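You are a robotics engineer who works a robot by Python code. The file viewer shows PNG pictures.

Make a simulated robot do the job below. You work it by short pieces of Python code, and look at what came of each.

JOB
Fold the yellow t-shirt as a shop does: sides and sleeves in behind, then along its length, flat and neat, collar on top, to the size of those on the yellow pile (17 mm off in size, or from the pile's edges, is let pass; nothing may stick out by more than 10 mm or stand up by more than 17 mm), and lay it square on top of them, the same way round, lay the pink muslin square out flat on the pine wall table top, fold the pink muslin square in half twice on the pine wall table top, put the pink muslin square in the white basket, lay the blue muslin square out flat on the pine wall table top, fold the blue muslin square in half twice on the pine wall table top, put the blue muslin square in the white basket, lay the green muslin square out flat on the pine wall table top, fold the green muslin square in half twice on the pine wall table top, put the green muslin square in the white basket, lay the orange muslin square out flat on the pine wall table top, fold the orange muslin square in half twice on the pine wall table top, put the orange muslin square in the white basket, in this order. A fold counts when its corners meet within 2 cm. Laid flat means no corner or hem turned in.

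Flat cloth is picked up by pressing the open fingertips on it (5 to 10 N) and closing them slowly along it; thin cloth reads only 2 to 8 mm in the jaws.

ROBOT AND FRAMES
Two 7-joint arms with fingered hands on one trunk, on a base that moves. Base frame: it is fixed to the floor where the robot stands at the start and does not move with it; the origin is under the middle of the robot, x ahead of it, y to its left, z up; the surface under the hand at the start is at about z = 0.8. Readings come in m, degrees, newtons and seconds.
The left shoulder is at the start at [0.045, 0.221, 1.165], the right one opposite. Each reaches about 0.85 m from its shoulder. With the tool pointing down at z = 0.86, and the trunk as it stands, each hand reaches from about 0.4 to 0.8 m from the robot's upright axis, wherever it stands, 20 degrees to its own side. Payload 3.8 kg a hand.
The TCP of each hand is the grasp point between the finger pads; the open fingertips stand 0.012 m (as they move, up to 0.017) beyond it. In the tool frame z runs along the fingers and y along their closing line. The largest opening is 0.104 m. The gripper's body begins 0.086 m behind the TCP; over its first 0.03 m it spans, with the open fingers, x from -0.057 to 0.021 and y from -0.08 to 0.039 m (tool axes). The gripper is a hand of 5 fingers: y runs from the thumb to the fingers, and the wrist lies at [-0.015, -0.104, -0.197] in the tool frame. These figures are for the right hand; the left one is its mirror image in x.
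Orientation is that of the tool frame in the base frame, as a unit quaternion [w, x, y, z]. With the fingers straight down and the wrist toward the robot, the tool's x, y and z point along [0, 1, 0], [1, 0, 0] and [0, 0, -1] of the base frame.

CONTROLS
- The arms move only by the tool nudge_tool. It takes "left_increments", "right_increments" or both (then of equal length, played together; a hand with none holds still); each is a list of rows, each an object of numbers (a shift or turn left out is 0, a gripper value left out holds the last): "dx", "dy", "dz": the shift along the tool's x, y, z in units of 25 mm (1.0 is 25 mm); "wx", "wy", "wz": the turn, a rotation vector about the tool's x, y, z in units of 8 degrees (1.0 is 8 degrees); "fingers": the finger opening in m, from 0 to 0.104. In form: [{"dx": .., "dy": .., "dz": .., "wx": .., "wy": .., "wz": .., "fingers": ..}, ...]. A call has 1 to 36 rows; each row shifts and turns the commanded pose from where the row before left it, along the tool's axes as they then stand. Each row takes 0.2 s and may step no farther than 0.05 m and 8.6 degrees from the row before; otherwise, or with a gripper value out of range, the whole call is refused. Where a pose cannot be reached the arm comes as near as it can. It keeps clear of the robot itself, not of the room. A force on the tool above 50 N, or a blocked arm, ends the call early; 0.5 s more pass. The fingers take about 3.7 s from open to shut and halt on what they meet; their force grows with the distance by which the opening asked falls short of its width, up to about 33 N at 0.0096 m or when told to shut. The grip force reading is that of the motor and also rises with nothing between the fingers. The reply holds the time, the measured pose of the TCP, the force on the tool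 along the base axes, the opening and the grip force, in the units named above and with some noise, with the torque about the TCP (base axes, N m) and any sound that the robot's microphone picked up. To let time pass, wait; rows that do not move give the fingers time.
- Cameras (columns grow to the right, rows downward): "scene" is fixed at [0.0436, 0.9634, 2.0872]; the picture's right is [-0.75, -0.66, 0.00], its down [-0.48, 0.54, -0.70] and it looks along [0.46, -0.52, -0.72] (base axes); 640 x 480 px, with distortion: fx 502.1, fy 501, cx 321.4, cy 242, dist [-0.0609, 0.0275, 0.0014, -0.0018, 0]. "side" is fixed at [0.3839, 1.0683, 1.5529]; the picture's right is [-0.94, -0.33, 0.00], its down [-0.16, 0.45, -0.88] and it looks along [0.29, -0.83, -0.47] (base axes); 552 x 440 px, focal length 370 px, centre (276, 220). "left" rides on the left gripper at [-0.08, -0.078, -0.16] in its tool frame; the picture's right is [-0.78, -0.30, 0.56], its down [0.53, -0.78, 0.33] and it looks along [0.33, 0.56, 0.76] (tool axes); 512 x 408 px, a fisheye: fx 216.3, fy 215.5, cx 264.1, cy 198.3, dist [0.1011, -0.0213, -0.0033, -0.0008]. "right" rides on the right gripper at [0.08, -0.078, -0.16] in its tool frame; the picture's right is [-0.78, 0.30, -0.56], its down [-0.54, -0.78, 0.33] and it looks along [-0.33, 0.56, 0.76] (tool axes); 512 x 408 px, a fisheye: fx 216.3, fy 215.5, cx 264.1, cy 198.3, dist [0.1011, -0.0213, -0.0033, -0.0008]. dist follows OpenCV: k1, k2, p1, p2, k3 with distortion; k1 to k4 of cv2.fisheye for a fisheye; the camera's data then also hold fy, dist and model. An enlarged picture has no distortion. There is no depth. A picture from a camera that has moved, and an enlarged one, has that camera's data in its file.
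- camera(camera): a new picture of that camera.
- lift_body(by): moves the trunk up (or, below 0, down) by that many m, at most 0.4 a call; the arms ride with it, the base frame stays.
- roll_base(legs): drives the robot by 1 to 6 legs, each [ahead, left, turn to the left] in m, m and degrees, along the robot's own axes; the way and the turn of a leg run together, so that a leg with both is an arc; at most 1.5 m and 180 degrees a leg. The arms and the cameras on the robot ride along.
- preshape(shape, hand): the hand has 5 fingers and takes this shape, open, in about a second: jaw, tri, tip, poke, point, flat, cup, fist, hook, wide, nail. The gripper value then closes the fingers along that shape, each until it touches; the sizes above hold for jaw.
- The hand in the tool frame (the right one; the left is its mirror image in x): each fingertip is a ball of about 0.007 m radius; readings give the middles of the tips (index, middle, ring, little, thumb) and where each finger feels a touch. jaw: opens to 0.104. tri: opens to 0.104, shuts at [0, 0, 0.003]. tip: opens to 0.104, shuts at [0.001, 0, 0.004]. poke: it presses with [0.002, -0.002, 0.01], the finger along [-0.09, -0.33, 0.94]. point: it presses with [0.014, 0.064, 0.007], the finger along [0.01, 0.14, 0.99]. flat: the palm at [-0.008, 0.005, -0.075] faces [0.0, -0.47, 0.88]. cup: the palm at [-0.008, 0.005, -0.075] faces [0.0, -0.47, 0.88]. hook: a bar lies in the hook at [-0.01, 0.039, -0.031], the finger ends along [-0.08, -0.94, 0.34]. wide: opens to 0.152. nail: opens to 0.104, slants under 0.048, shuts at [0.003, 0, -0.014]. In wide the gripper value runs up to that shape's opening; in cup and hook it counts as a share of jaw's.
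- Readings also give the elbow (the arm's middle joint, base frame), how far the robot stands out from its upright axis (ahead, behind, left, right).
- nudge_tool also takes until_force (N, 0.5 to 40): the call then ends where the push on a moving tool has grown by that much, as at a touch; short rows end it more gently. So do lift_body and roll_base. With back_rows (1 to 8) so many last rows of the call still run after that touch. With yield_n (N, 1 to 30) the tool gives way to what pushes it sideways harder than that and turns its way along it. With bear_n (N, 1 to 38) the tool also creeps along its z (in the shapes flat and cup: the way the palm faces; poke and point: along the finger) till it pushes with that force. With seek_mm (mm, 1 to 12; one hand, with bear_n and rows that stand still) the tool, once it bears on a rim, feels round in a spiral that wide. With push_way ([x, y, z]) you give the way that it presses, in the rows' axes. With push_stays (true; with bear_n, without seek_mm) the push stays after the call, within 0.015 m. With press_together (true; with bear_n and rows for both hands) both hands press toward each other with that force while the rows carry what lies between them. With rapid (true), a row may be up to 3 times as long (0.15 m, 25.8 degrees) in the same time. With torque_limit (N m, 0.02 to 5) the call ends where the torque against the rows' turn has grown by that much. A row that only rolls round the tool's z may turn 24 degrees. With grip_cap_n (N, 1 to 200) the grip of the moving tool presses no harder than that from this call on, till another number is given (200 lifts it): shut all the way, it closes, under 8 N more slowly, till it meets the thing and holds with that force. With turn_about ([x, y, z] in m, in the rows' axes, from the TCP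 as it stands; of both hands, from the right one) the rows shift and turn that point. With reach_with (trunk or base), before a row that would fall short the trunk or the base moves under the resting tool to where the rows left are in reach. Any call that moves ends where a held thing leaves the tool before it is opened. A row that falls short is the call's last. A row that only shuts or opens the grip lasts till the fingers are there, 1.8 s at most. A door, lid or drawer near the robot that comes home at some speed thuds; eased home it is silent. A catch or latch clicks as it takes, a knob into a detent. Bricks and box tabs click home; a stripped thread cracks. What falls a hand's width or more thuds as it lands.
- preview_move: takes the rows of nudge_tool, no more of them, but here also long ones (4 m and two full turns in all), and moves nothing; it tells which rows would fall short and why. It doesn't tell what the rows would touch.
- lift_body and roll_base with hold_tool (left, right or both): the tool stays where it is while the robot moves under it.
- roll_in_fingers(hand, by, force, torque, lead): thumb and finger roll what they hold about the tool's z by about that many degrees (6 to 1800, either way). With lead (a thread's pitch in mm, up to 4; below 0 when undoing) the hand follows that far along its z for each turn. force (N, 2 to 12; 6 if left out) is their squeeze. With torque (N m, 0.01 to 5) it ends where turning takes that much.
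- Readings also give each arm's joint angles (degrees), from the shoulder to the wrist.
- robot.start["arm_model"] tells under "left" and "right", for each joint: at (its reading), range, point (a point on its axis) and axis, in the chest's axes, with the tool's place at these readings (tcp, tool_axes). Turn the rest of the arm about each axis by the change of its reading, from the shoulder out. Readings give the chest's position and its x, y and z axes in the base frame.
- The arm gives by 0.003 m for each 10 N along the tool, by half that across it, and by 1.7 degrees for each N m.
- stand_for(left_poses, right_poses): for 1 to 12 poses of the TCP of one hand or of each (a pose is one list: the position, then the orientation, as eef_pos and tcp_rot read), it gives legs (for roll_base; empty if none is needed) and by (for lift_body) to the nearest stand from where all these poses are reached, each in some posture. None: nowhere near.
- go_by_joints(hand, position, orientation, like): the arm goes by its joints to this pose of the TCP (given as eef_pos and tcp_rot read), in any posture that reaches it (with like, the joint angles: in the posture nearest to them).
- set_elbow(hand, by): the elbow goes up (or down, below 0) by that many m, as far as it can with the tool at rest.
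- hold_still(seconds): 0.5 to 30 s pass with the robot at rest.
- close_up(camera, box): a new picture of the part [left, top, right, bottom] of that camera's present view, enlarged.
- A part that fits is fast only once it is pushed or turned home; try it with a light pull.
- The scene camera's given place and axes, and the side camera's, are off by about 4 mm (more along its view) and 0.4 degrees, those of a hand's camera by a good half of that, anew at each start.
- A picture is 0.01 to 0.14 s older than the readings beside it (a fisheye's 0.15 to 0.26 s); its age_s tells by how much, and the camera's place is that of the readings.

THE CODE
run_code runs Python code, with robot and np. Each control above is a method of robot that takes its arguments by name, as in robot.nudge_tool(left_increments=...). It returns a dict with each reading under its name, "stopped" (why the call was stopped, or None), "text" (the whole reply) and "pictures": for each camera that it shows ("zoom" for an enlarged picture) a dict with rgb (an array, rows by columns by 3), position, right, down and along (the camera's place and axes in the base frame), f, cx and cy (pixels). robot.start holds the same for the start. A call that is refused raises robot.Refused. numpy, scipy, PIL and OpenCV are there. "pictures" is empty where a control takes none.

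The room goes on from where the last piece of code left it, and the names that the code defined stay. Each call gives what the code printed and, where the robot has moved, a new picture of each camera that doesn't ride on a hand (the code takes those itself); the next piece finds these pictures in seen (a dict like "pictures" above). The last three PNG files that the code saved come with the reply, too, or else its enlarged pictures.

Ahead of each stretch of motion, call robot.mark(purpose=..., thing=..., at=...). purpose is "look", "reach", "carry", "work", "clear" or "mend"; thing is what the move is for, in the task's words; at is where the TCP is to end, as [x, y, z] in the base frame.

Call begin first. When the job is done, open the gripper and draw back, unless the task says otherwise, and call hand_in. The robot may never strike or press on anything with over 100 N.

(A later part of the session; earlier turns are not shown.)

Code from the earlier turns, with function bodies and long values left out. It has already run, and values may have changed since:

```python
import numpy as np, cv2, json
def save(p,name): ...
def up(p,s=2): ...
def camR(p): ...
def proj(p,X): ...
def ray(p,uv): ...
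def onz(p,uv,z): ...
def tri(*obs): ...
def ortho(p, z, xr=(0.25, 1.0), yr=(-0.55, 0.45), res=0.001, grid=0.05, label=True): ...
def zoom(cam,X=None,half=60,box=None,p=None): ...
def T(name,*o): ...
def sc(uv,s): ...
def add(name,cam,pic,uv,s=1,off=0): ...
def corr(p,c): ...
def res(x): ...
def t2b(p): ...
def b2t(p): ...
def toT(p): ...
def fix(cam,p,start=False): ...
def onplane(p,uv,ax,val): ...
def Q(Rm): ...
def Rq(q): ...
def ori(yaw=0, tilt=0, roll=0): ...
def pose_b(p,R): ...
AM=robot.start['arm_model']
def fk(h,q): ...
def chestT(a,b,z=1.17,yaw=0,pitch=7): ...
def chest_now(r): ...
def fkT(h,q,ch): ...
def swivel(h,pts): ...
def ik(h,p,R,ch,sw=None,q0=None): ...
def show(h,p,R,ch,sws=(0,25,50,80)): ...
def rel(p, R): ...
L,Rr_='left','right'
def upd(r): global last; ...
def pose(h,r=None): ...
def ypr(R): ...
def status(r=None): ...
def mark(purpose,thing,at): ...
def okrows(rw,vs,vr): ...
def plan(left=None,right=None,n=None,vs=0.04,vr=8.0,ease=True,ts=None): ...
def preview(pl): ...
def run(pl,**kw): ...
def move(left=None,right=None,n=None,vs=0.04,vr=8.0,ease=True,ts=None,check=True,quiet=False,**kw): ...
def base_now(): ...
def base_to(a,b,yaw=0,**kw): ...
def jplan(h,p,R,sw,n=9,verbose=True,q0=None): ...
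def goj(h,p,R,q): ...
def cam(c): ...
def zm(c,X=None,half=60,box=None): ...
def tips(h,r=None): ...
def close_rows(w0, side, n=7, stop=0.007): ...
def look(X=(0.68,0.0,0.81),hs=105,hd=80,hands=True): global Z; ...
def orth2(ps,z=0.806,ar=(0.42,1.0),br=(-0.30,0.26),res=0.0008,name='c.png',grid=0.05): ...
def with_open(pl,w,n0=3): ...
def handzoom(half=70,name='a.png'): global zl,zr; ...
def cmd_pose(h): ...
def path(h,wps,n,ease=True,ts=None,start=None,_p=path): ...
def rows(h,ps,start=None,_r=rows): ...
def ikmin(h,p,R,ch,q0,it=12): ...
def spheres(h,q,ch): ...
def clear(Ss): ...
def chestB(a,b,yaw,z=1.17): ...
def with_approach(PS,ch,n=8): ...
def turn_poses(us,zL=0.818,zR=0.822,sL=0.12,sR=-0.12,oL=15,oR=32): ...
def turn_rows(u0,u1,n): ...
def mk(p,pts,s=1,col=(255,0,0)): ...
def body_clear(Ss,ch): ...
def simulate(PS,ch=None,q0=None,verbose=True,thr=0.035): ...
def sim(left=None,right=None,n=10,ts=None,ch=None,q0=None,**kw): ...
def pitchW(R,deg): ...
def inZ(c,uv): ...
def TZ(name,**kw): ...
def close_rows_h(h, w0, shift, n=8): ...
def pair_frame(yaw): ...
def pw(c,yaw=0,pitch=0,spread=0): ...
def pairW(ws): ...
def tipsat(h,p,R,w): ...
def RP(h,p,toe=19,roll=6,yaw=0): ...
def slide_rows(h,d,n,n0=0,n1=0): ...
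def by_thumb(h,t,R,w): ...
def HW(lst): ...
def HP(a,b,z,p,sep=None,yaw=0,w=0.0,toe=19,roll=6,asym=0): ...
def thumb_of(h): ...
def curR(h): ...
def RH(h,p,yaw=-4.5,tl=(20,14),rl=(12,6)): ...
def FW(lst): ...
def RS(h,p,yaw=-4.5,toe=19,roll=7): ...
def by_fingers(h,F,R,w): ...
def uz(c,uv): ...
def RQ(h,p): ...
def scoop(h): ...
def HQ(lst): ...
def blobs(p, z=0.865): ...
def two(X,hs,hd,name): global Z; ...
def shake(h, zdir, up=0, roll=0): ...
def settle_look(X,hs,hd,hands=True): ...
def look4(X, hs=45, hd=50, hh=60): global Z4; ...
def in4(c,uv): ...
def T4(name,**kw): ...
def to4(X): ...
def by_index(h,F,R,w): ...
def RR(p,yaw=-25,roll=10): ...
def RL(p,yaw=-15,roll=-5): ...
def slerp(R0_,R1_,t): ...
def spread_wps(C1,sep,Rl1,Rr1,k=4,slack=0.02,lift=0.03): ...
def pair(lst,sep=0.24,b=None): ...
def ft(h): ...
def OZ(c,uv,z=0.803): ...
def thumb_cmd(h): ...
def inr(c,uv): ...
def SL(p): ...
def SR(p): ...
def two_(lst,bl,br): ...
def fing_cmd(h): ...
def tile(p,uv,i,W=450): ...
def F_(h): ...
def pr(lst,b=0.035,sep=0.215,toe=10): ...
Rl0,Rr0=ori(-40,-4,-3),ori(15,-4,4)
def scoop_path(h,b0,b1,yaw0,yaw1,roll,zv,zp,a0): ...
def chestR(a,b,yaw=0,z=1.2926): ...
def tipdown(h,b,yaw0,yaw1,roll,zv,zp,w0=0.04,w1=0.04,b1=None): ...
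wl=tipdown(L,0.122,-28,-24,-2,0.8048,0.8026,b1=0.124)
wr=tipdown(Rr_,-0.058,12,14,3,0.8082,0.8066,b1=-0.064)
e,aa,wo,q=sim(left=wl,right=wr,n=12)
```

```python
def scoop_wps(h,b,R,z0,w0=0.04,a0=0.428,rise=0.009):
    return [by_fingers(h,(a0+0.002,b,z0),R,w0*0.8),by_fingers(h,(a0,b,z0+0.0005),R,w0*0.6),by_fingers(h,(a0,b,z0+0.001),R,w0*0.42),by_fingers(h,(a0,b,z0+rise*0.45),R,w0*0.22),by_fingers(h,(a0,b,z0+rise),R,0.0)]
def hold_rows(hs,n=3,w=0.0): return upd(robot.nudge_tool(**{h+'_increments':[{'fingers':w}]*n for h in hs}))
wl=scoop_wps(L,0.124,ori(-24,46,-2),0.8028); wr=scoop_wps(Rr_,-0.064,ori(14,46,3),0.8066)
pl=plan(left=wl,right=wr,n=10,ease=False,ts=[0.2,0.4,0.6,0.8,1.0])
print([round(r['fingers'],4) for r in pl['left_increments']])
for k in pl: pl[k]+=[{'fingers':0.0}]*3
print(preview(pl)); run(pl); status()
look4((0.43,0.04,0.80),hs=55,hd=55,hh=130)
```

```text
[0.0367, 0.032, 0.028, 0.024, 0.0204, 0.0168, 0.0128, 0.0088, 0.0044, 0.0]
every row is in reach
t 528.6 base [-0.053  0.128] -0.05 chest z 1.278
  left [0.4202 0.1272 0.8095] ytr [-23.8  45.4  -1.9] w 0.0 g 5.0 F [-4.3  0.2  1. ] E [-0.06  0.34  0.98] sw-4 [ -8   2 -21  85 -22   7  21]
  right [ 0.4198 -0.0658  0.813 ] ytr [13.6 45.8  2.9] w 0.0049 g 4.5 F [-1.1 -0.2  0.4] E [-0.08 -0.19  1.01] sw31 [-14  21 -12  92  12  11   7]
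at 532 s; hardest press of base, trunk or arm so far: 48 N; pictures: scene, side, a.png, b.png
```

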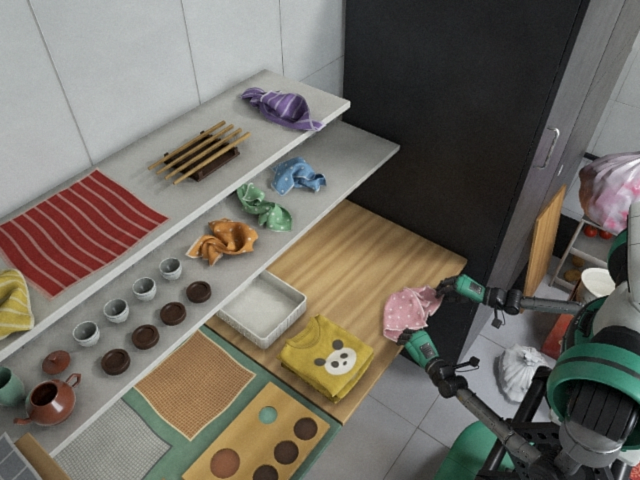

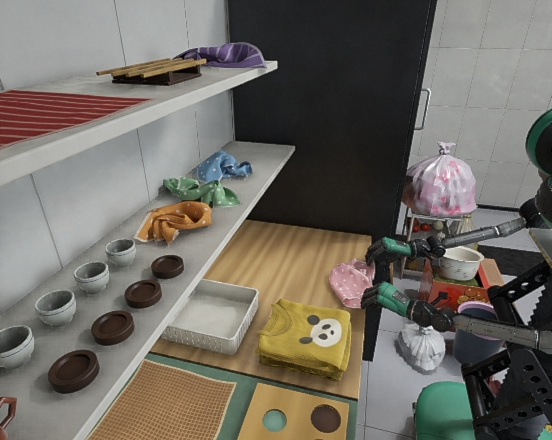

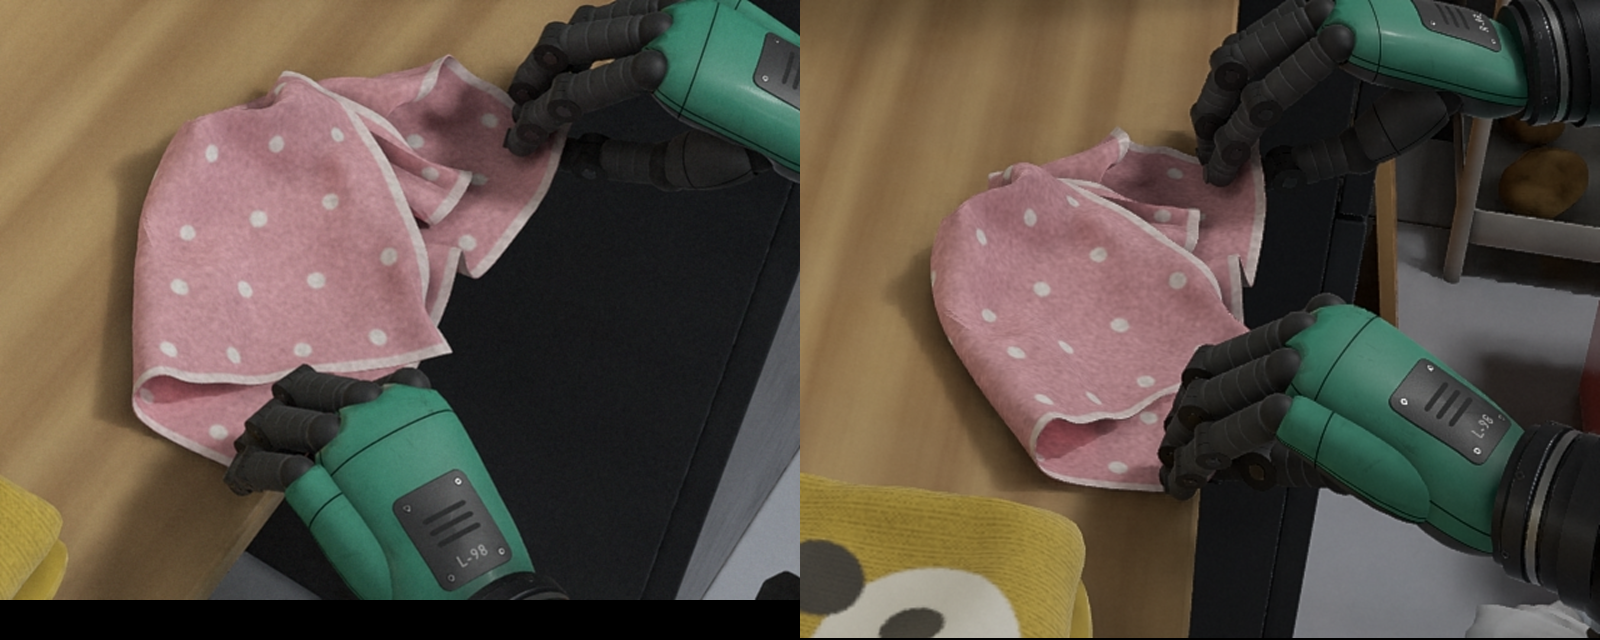

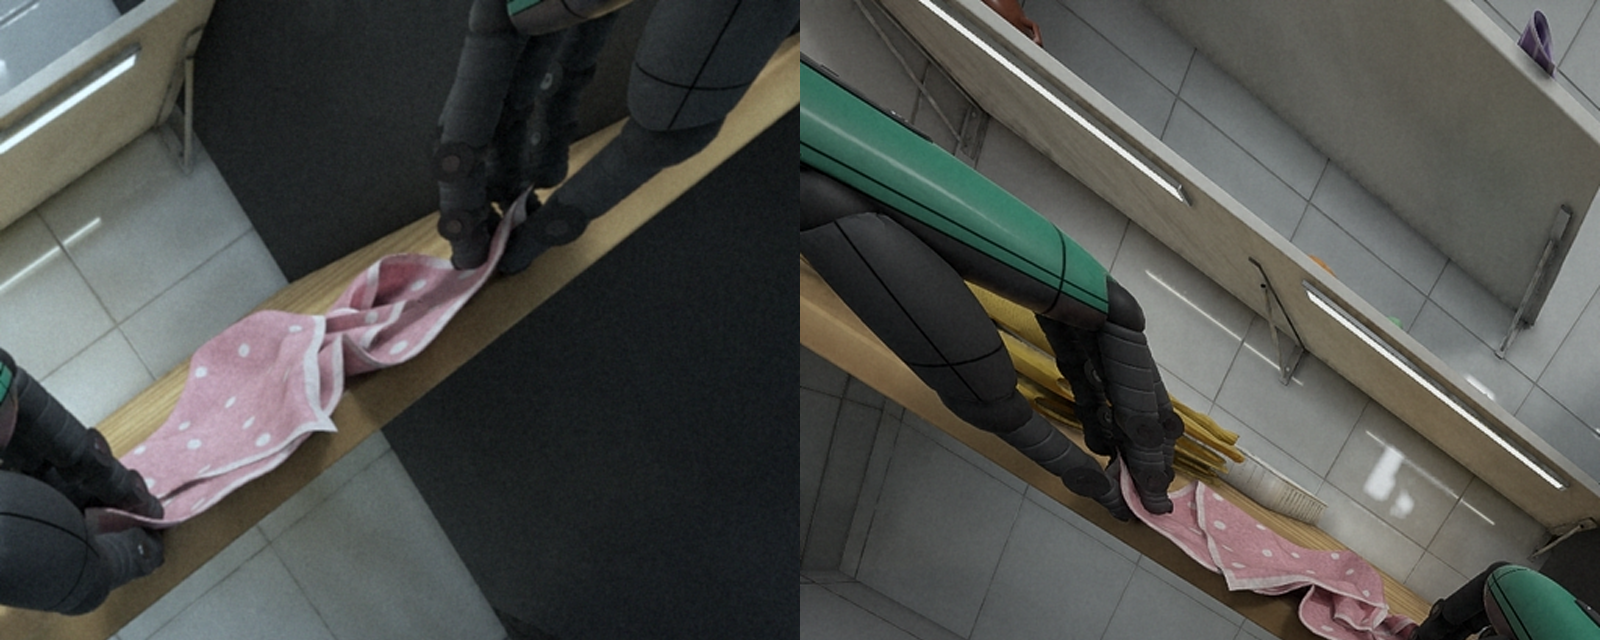

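```python
move(left=[by_fingers(L,(0.425,0.124,0.817),ori(-24,46,-2),0.0),by_fingers(L,(0.426,0.124,0.826),ori(-24,45,-2),0.0)],right=[by_fingers(Rr_,(0.426,-0.064,0.820),ori(14,46,3),0.0),by_fingers(Rr_,(0.426,-0.064,0.829),ori(14,45,3),0.0)],n=5)
ft(L);ft(Rr_)
look4((0.43,0.04,0.81),hs=55,hd=55,hh=130)
```

```text
t 533.4 base [-0.053  0.128] -0.05 chest z 1.278
  left [0.4197 0.1264 0.8242] ytr [-23.8  45.4  -1.9] w 0.0 g 5.6 F [-1.  -0.3  0.6] E [-0.06  0.35  0.98] sw-2 [ -9   3 -22  89 -21   5  22]
  right [ 0.4196 -0.0657  0.8271] ytr [14.  45.1  3.3] w 0.0024 g 6.4 F [-0.  -0.5  0. ] E [-0.08 -0.2   1.01] sw32 [-16  22 -12  96  13   8   8]
    left_width: 0.0
    left_gripper_force: 5.6
    left_fingertips: [[-0.006, 0.0046, 0.0038], [0.0104, 0.0012, 0.0042], [0.0276, 0.0003, 0.0003], [0.0424, 0.0014, -0.0116], [0.0009, -0.0082, 0.0033]]
    right_width: 0.0024
    right_gripper_force: 6.4
    right_fingertips: [[0.0059, 0.0079, 0.0045], [-0.0111, 0.0084, 0.0032], [-0.0273, 0.0032, 0.0], [-0.0434, 0.0055, -0.012], [-0.0004, -0.0046, 0.0007]]
at 535 s; hardest press of base, trunk or arm so far: 48 N; pictures: scene, side, a.png, b.png
```

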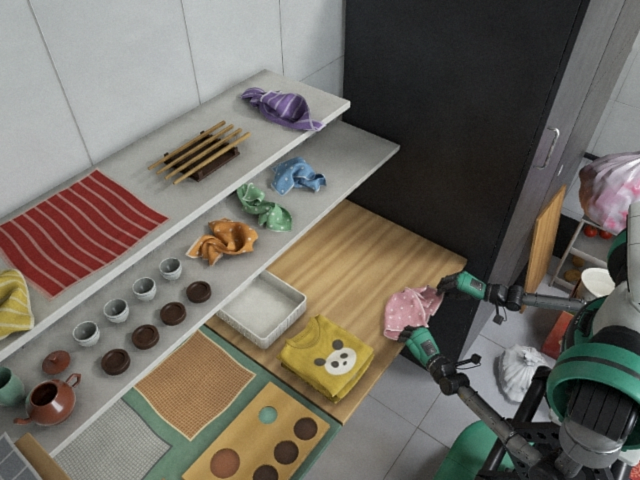

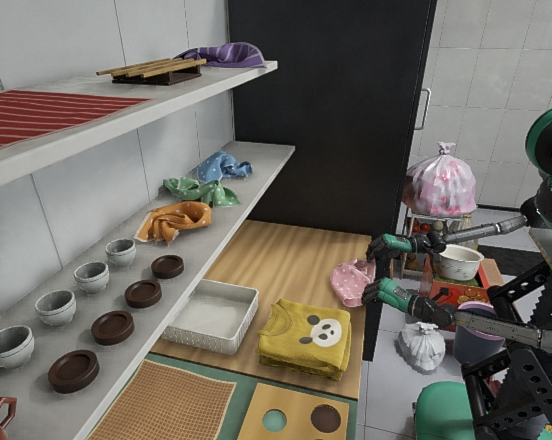

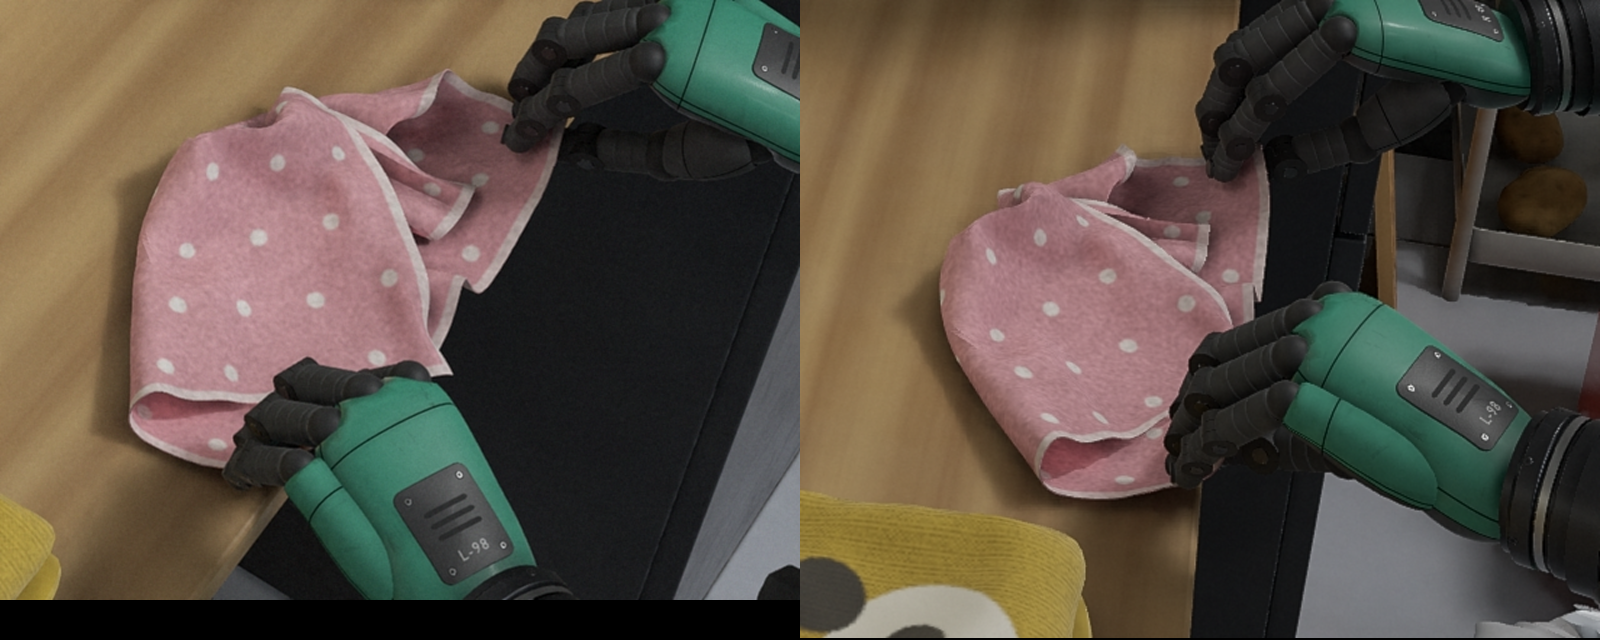

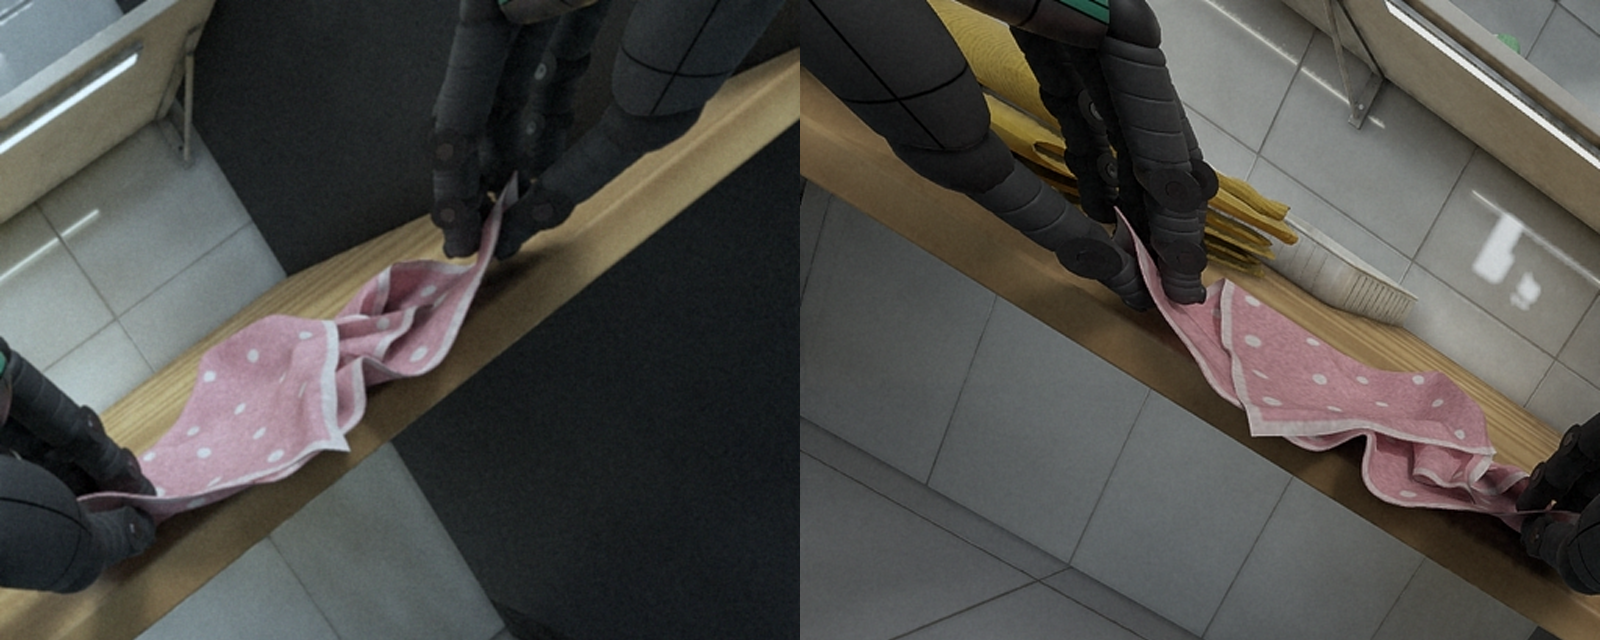

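```python
mark('carry','pink muslin square',(0.46,0.135,1.08))
move(left=[((0.432,0.128,0.88),ori(-22,41,-2),0.0)],right=[((0.432,-0.068,0.883),ori(13,41,3),0.0)],n=6)
ft(L);ft(Rr_)
look4((0.45,0.04,0.85),hs=55,hd=55,hh=130)
```

```text
t 536.7 base [-0.053  0.128] -0.05 chest z 1.278
  left [0.4326 0.128  0.8799] ytr [-22.4  40.8  -2.3] w 0.0 g 6.4 F [-0.9 -0.3  0.3] E [-0.04  0.38  0.98] sw6 [ -6   8 -27 102 -17 -14  24]
  right [ 0.432  -0.068   0.8825] ytr [13.3 40.9  2.9] w 0.0 g 13.9 F [-0.1 -0.5 -0.1] E [-0.08 -0.21  1.01] sw31 [-16  23  -8 108  14  -9   9]
    left_width: 0.0
    left_gripper_force: 6.4
    left_fingertips: [[-0.0064, 0.0042, 0.0041], [0.0119, 0.001, 0.0036], [0.0276, 0.0003, 0.0003], [0.0424, 0.0014, -0.0116], [0.0009, -0.0082, 0.0033]]
    right_width: 0.0
    right_gripper_force: 13.9
    right_fingertips: [[0.0068, 0.0058, 0.0046], [-0.0102, 0.002, 0.0043], [-0.0283, 0.0001, -0.0002], [-0.0424, 0.001, -0.0125], [0.0002, -0.0041, 0.0028]]
at 537 s; hardest press of base, trunk or arm so far: 48 N; pictures: scene, side, a.png, b.png
```

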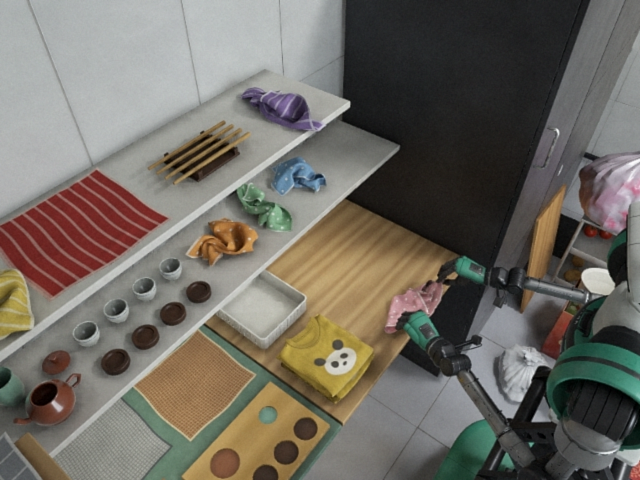

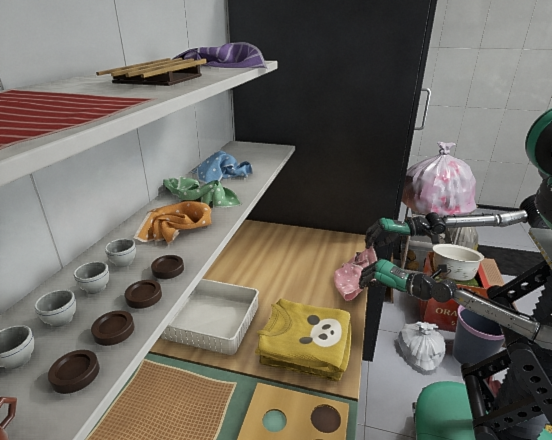

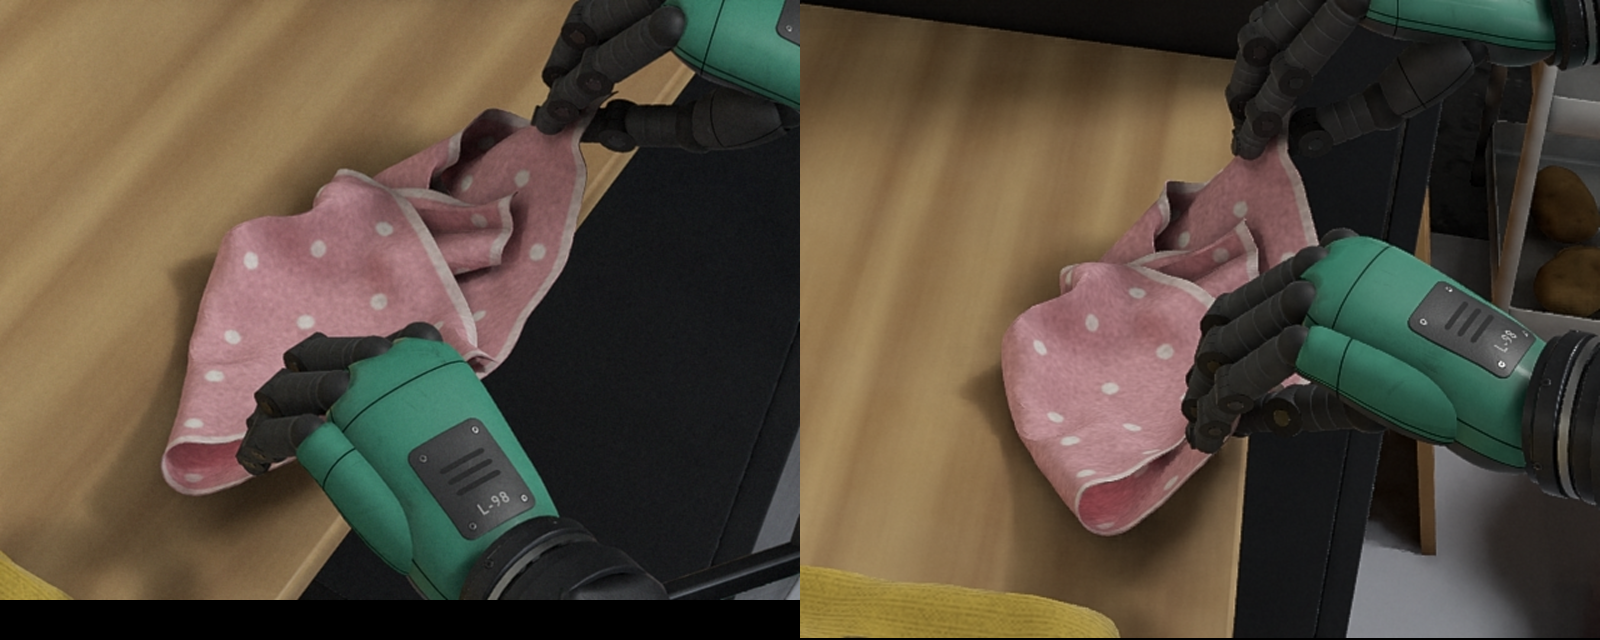

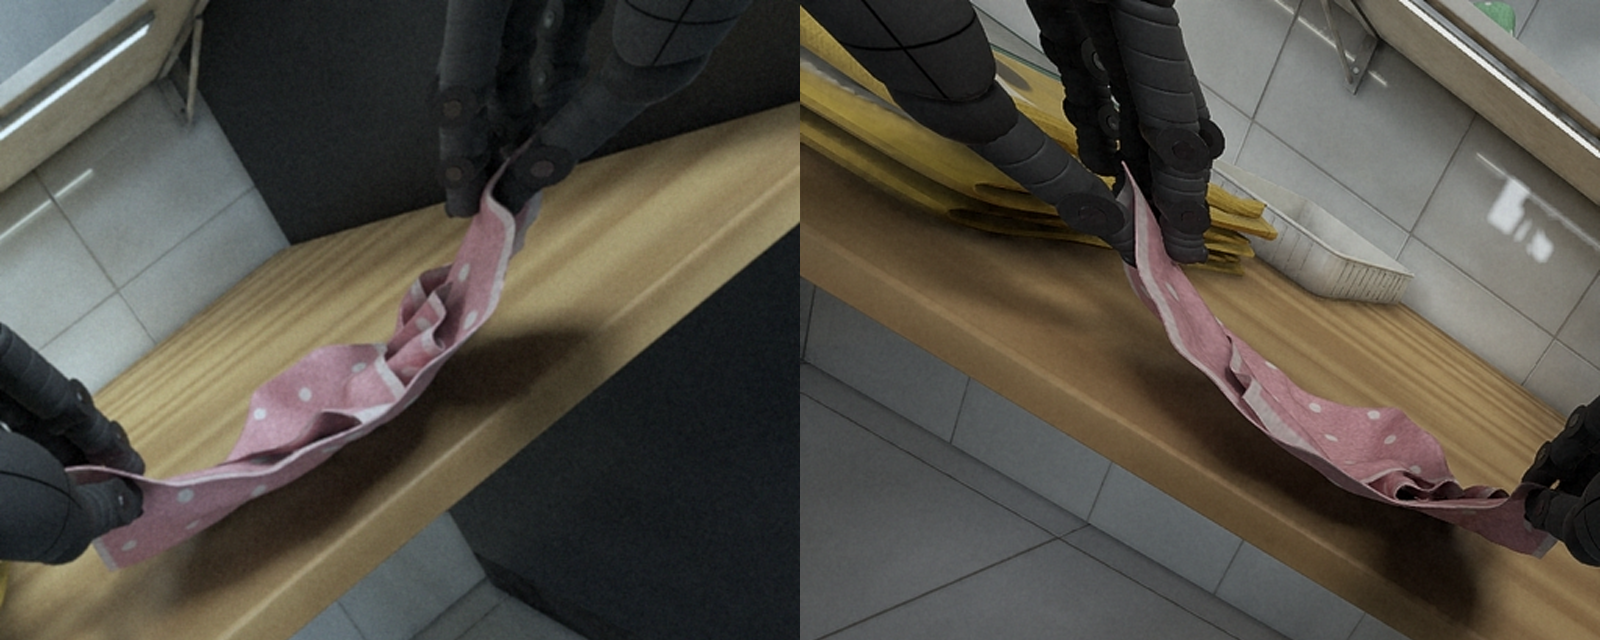

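```python
wl=[((0.445,0.131,0.98),ori(-19,32,-2),0.0),((0.462,0.135,1.09),ori(-15,22,-3),0.0)]
wr=[((0.445,-0.072,0.983),ori(11,32,3),0.0),((0.462,-0.076,1.093),ori(8,22,3),0.0)]
e,aa,wo,q=sim(left=wl,right=wr,n=12)
assert aa[0]>0.005
move(left=wl,right=wr,n=12)
ft(L);ft(Rr_)
look4((0.47,0.03,0.97),hs=80,hd=85,hh=170)
```

```text
err {'left': 0, 'right': 0} arm-arm (0.07, 'cam', 'cam', 11) {('left', 'body'): (0.034, 'elbow', 9)}
   left [ 24.   2. -27. 119.  -1. -79.  18.] sw11 E [0.1  0.34 1.02]
   right [ 16.  28.  -6. 127.  23. -75.  18.] sw28 E [ 0.06 -0.23  1.03]
t 540.1 base [-0.053  0.128] -0.05 chest z 1.279
  left [0.461  0.1345 1.0896] ytr [-15.   22.3  -2.9] w 0.0 g 5.9 F [-0.1 -0.1  0.6] E [0.12 0.39 1.03] sw24 [ 29  12 -34 119   4 -79  28]
  right [ 0.4631 -0.0756  1.0927] ytr [ 8.2 21.8  3.1] w 0.0 g 13.8 F [-0.1 -0.2 -0.1] E [ 0.06 -0.23  1.03] sw29 [ 16  28  -6 127  24 -75  18]
    left_width: 0.0
    left_gripper_force: 5.9
    left_fingertips: [[-0.0071, 0.0044, 0.0036], [0.0119, 0.001, 0.0036], [0.0276, 0.0003, 0.0003], [0.0424, 0.0014, -0.0116], [0.0004, -0.007, 0.0039]]
    right_width: 0.0
    right_gripper_force: 13.8
    right_fingertips: [[0.0057, 0.0064, 0.0046], [-0.0102, 0.002, 0.0043], [-0.0283, 0.0001, -0.0002], [-0.0424, 0.001, -0.0125], [0.0002, -0.0041, 0.0028]]
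at 542 s; hardest press of base, trunk or arm so far: 48 N; pictures: scene, side, a.png, b.png
```

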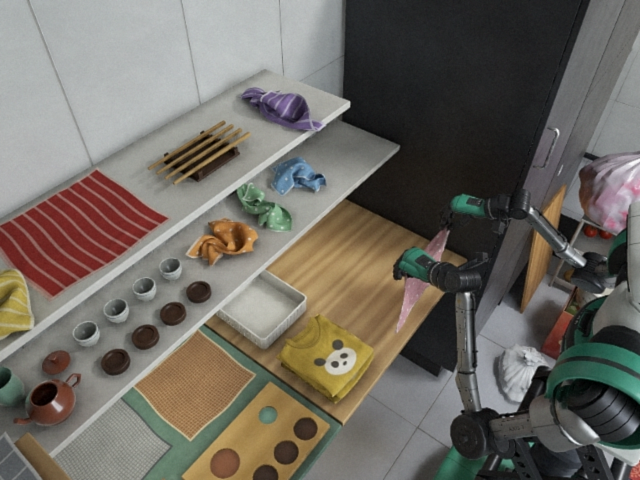

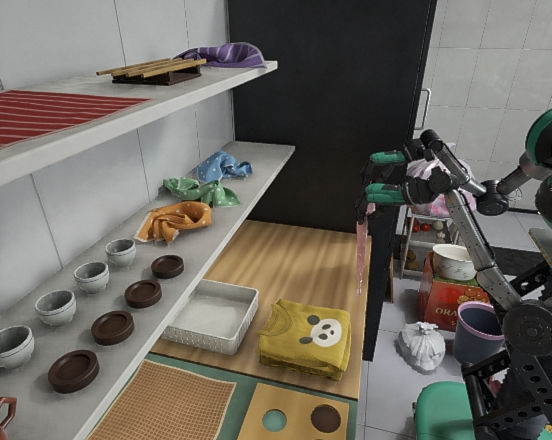

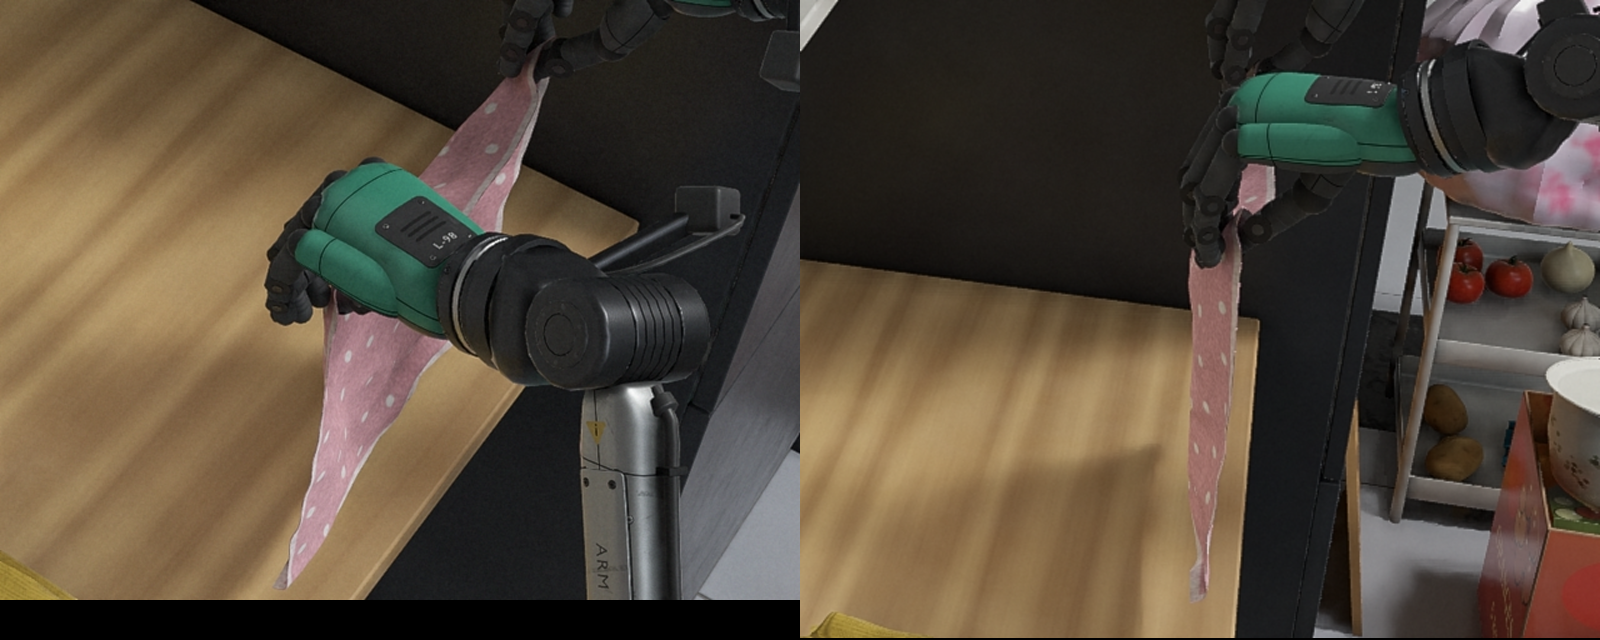

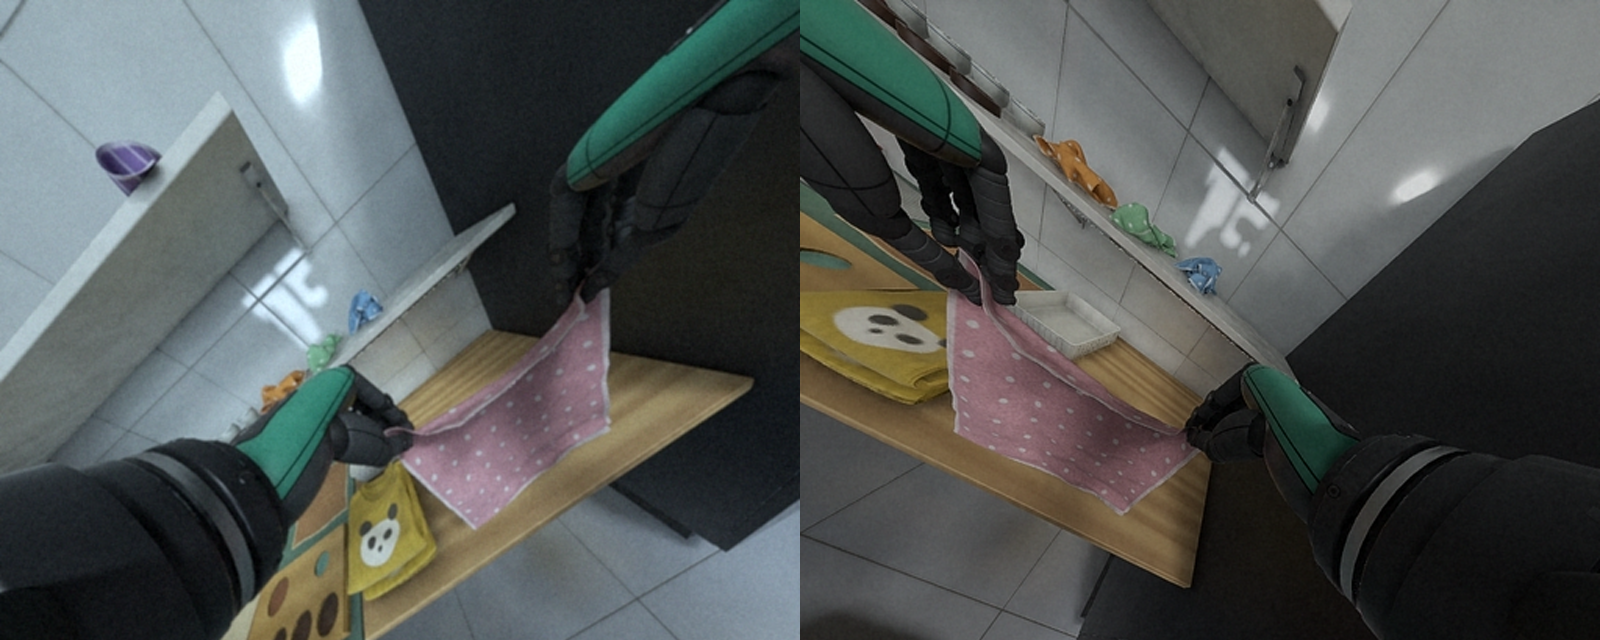

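```python
def hp(lst,b,sep=0.213,yl=-15,yr=5,rl=-3,rr=3,w=0.0):
    return dict(left=[((a,b+sep/2,z-0.0015),ori(yl,p,rl),w) for a,z,p in lst],right=[((a,b-sep/2,z+0.0015),ori(yr,p,rr),w) for a,z,p in lst])
BC=0.07
print('lower'); 
W=hp([(0.415,1.07,18),(0.402,0.99,10),(0.402,0.89,3)],-0.02,yr=0)
e,aa,wo,q=sim(**W,n=14)
chF=chestR(0.145,0.22,0,1.279)
print('lay'); e,aa,wo,q1=sim(**hp([(0.64,0.86,2),(0.675,0.82,2)],BC,yr=0),n=8,ch=chF,q0=q)
print('release'); e,aa,wo,q2=sim(**hp([(0.69,0.86,7)],BC,yr=0),n=4,ch=chF,q0=q1)
for (an,af) in[(0.48,0.655)]:
    print('to pinch'); e,aa,wo,q3=sim(left=[((0.56,0.14,0.88),ori(-55,0,0),0.05),((an,BC,0.83),ori(-90,1,0),0.05),((an,BC,0.81),ori(-90,1,0),0.05)],right=[((0.68,0.0,0.88),ori(30,0,0),0.05),((af,BC,0.83),ori(90,1,0),0.05),((af,BC,0.81),ori(90,1,0),0.05)],n=20,ch=chF,q0=q2,thr=0.06)
    print('lift'); e,aa,wo,q4=sim(left=[((an-0.035,BC,0.93),ori(-90,1,0),0.0)],right=[((af-0.035,BC,0.93),ori(90,1,0),0.0)],n=6,ch=chF,q0=q3,thr=0.06)
    print('lay left'); e,aa,wo,q5=sim(left=[((an-0.035,BC+0.105,0.82),ori(-90,-5,0),0.0)],right=[((af-0.035,BC+0.105,0.82),ori(90,5,0),0.0)],n=6,ch=chF,q0=q4,thr=0.06)
print(AM[L]['range'],AM[Rr_]['range'])
```

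```text
lower
err {'left': 0.0002, 'right': 0.0002} arm-arm (0.046, 'cam', 'cam', 13) {}
   left [ 19.   9. -44. 102.  -0. -72.  34.] sw20 E [0.07 0.37 1.01]
   right [ -4.  27.  -4. 117.  19. -67.  18.] sw32 E [-0.03 -0.23  1.02]
lay
err {'left': 0, 'right': 0} arm-arm (0.045, 'cam', 'cam', 0) {('left', 'basket'): (0.004, 'knuck', 7), ('left', 'pile'): (0.021, 'knuck', 6)}
   left [ 28.   3. -43.  74.   4. -56.  30.] sw23 E [0.31 0.43 1.03]
   right [ 11.  22. -11.  90.  19. -56.  13.] sw29 E [ 0.24 -0.11  1.01]
release
err {'left': 0.0001, 'right': 0.0001} arm-arm (0.046, 'cam', 'cam', 0) {('left', 'basket'): (0.006, 'knuck', 0), ('left', 'pile'): (0.023, 'knuck', 0)}
   left [ 28.   4. -42.  80.   2. -57.  31.] sw23 E [0.32 0.44 1.03]
   right [ 11.  23. -10.  95.  18. -56.  14.] sw28 E [ 0.24 -0.11  1.01]
to pinch
err {'left': 0, 'right': 0} arm-arm (0.047, 'palm', 'cam', 15) {('left', 'basket'): (0.037, 'knuck', 0), ('left', 'pile'): (0.039, 'knuck', 0), ('left', 'body'): (0.053, 'elbow', 0)}
   left [ 31.   8. -64.  84.  51. -58. -36.] sw36 E [0.32 0.46 1.03]
   right [ 38.  21. -31.  57.  72. -77. -84.] sw39 E [ 0.35 -0.09  1.07]
lift
err {'left': 0, 'right': 0} arm-arm (0.063, 'palm', 'cam', 5) {('right', 'shelf'): (0.054, 'wrist', 3)}
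   left [ 34.  11. -62. 106.  48. -74. -20.] sw36 E [0.33 0.47 1.04]
   right [ 34.  31. -27.  86.  75. -87. -65.] sw41 E [ 0.33 -0.14  1.07]
lay left
err {'left': 0, 'right': 0} arm-arm (0.061, 'palm', 'cam', 5) {('left', 'pile'): (0.046, 'flange', 5), ('right', 'basket'): (0.057, 'knuck', 5), ('right', 'pile'): (0.032, 'knuck', 5)}
   left [ 26.  26. -63. 105.  49. -65. -31.] sw43 E [0.29 0.54 1.03]
   right [ 32.  16. -35.  70.  69. -72. -72.] sw34 E [ 0.33 -0.07  1.04]
[[-66.0, 170.0], [-23.0, 147.0], [-147.0, 147.0], [2.0, 144.0], [-164.0, 164.0], [-115.0, 115.0], [-172.0, 172.0]] [[-66.0, 170.0], [-23.0, 147.0], [-147.0, 147.0], [2.0, 144.0], [-164.0, 164.0], [-115.0, 115.0], [-172.0, 172.0]]
at 542 s; hardest press of base, trunk or arm so far: 48 N; pictures: none, as the robot has not moved
```

```python
BC=0.055
mark('work','pink muslin square',(0.675,0.16,0.82))
W=hp([(0.412,1.075,18),(0.400,0.99,10),(0.400,0.89,3)],-0.030,yr=0)
W['left'][0]=((0.412,0.105,1.074),ori(-15,18,-3),0.0); W['right'][0]=((0.412,-0.107,1.077),ori(4,18,3),0.0)
e,aa,wo,q=sim(**W,n=14); assert aa[0]>0.005
move(**W,n=14)
look4((0.42,-0.03,0.80),hs=80,hd=85,hh=170)
```

```text
err {'left': 0, 'right': 0.0002} arm-arm (0.046, 'cam', 'cam', 13) {}
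   left [ 19.   8. -45. 101.  -1. -73.  35.] sw20 E [0.08 0.36 1.01]
   right [ -5.  28.  -3. 117.  21. -67.  17.] sw32 E [-0.03 -0.23  1.02]
t 545.6 base [-0.053  0.128] -0.05 chest z 1.279
  left [0.4    0.0768 0.8883] ytr [-14.6   2.8  -3.1] w 0.0 g 6.5 F [ 0.1 -0.4  0.4] E [0.09 0.38 1.01] sw27 [ 24  11 -50 101   2 -73  40]
  right [ 0.3994 -0.1362  0.8917] ytr [-0.2  3.   3. ] w 0.0 g 13.9 F [-0.2  0.2  0. ] E [-0.03 -0.23  1.02] sw32 [ -5  28  -3 117  20 -67  17]
at 546 s; hardest press of base, trunk or arm so far: 48 N; pictures: scene, side, a.png, b.png
```

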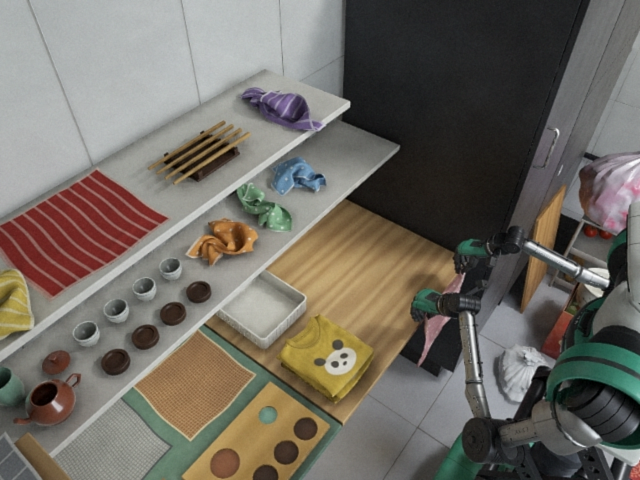

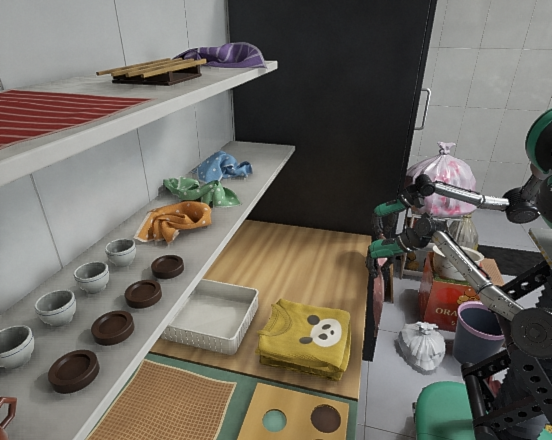

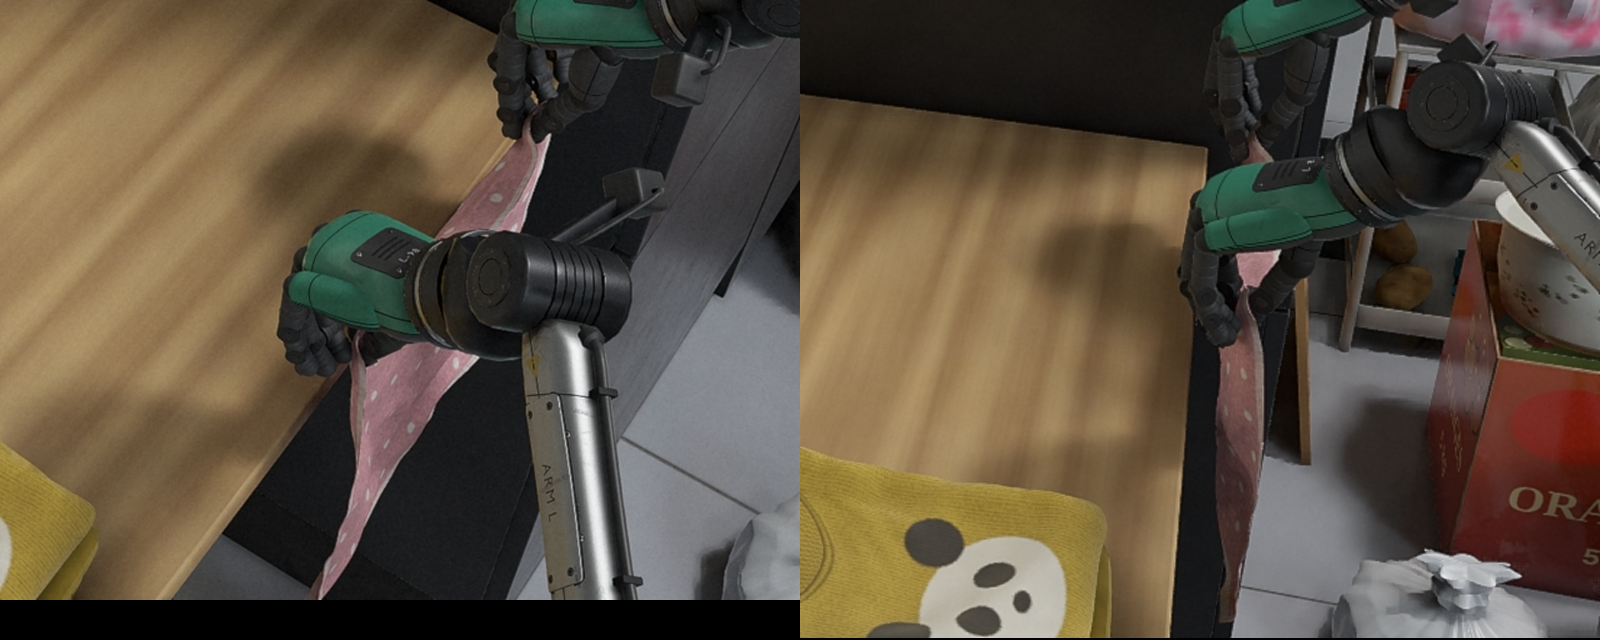

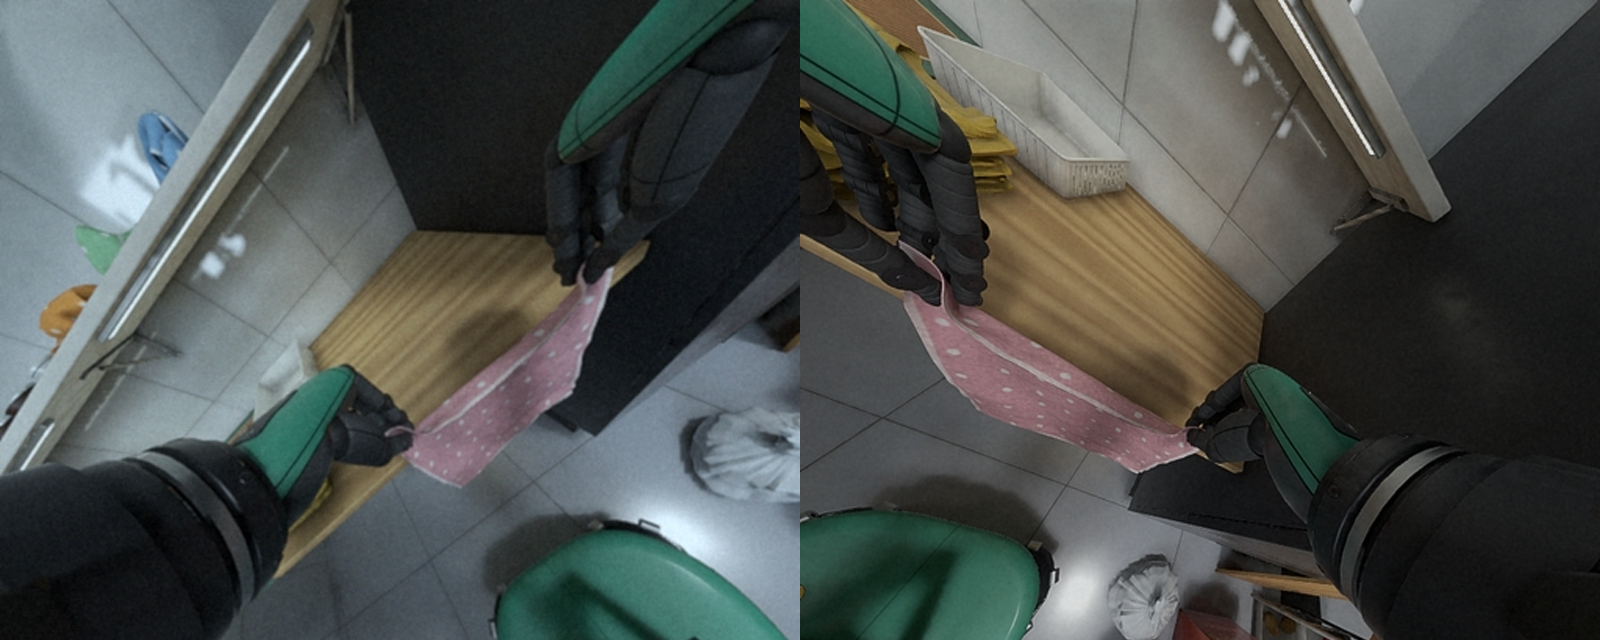

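```python
r=upd(robot.roll_base(legs=[[0,0.087,0],[0.195,0,0]])); status()
look4((0.53,0.055,0.82),hs=75,hd=80,hh=170)
```

```text
t 548.8 base [0.148 0.213] 0.15 chest z 1.278
  left [0.5964 0.1621 0.8895] ytr [-14.7   2.9  -3.2] w 0.0 g 6.5 F [ 0.2 -0.3  0.5] E [0.29 0.47 1.01] sw27 [ 24  11 -50 101   2 -73  40]
  right [ 0.5955 -0.0511  0.8927] ytr [-0.3  3.   3. ] w 0.0 g 14.4 F [-0.2  0.3 -0.1] E [ 0.17 -0.14  1.02] sw32 [ -5  28  -2 117  20 -67  17]
at 550 s; hardest press of base, trunk or arm so far: 48 N; pictures: scene, side, a.png, b.png
```

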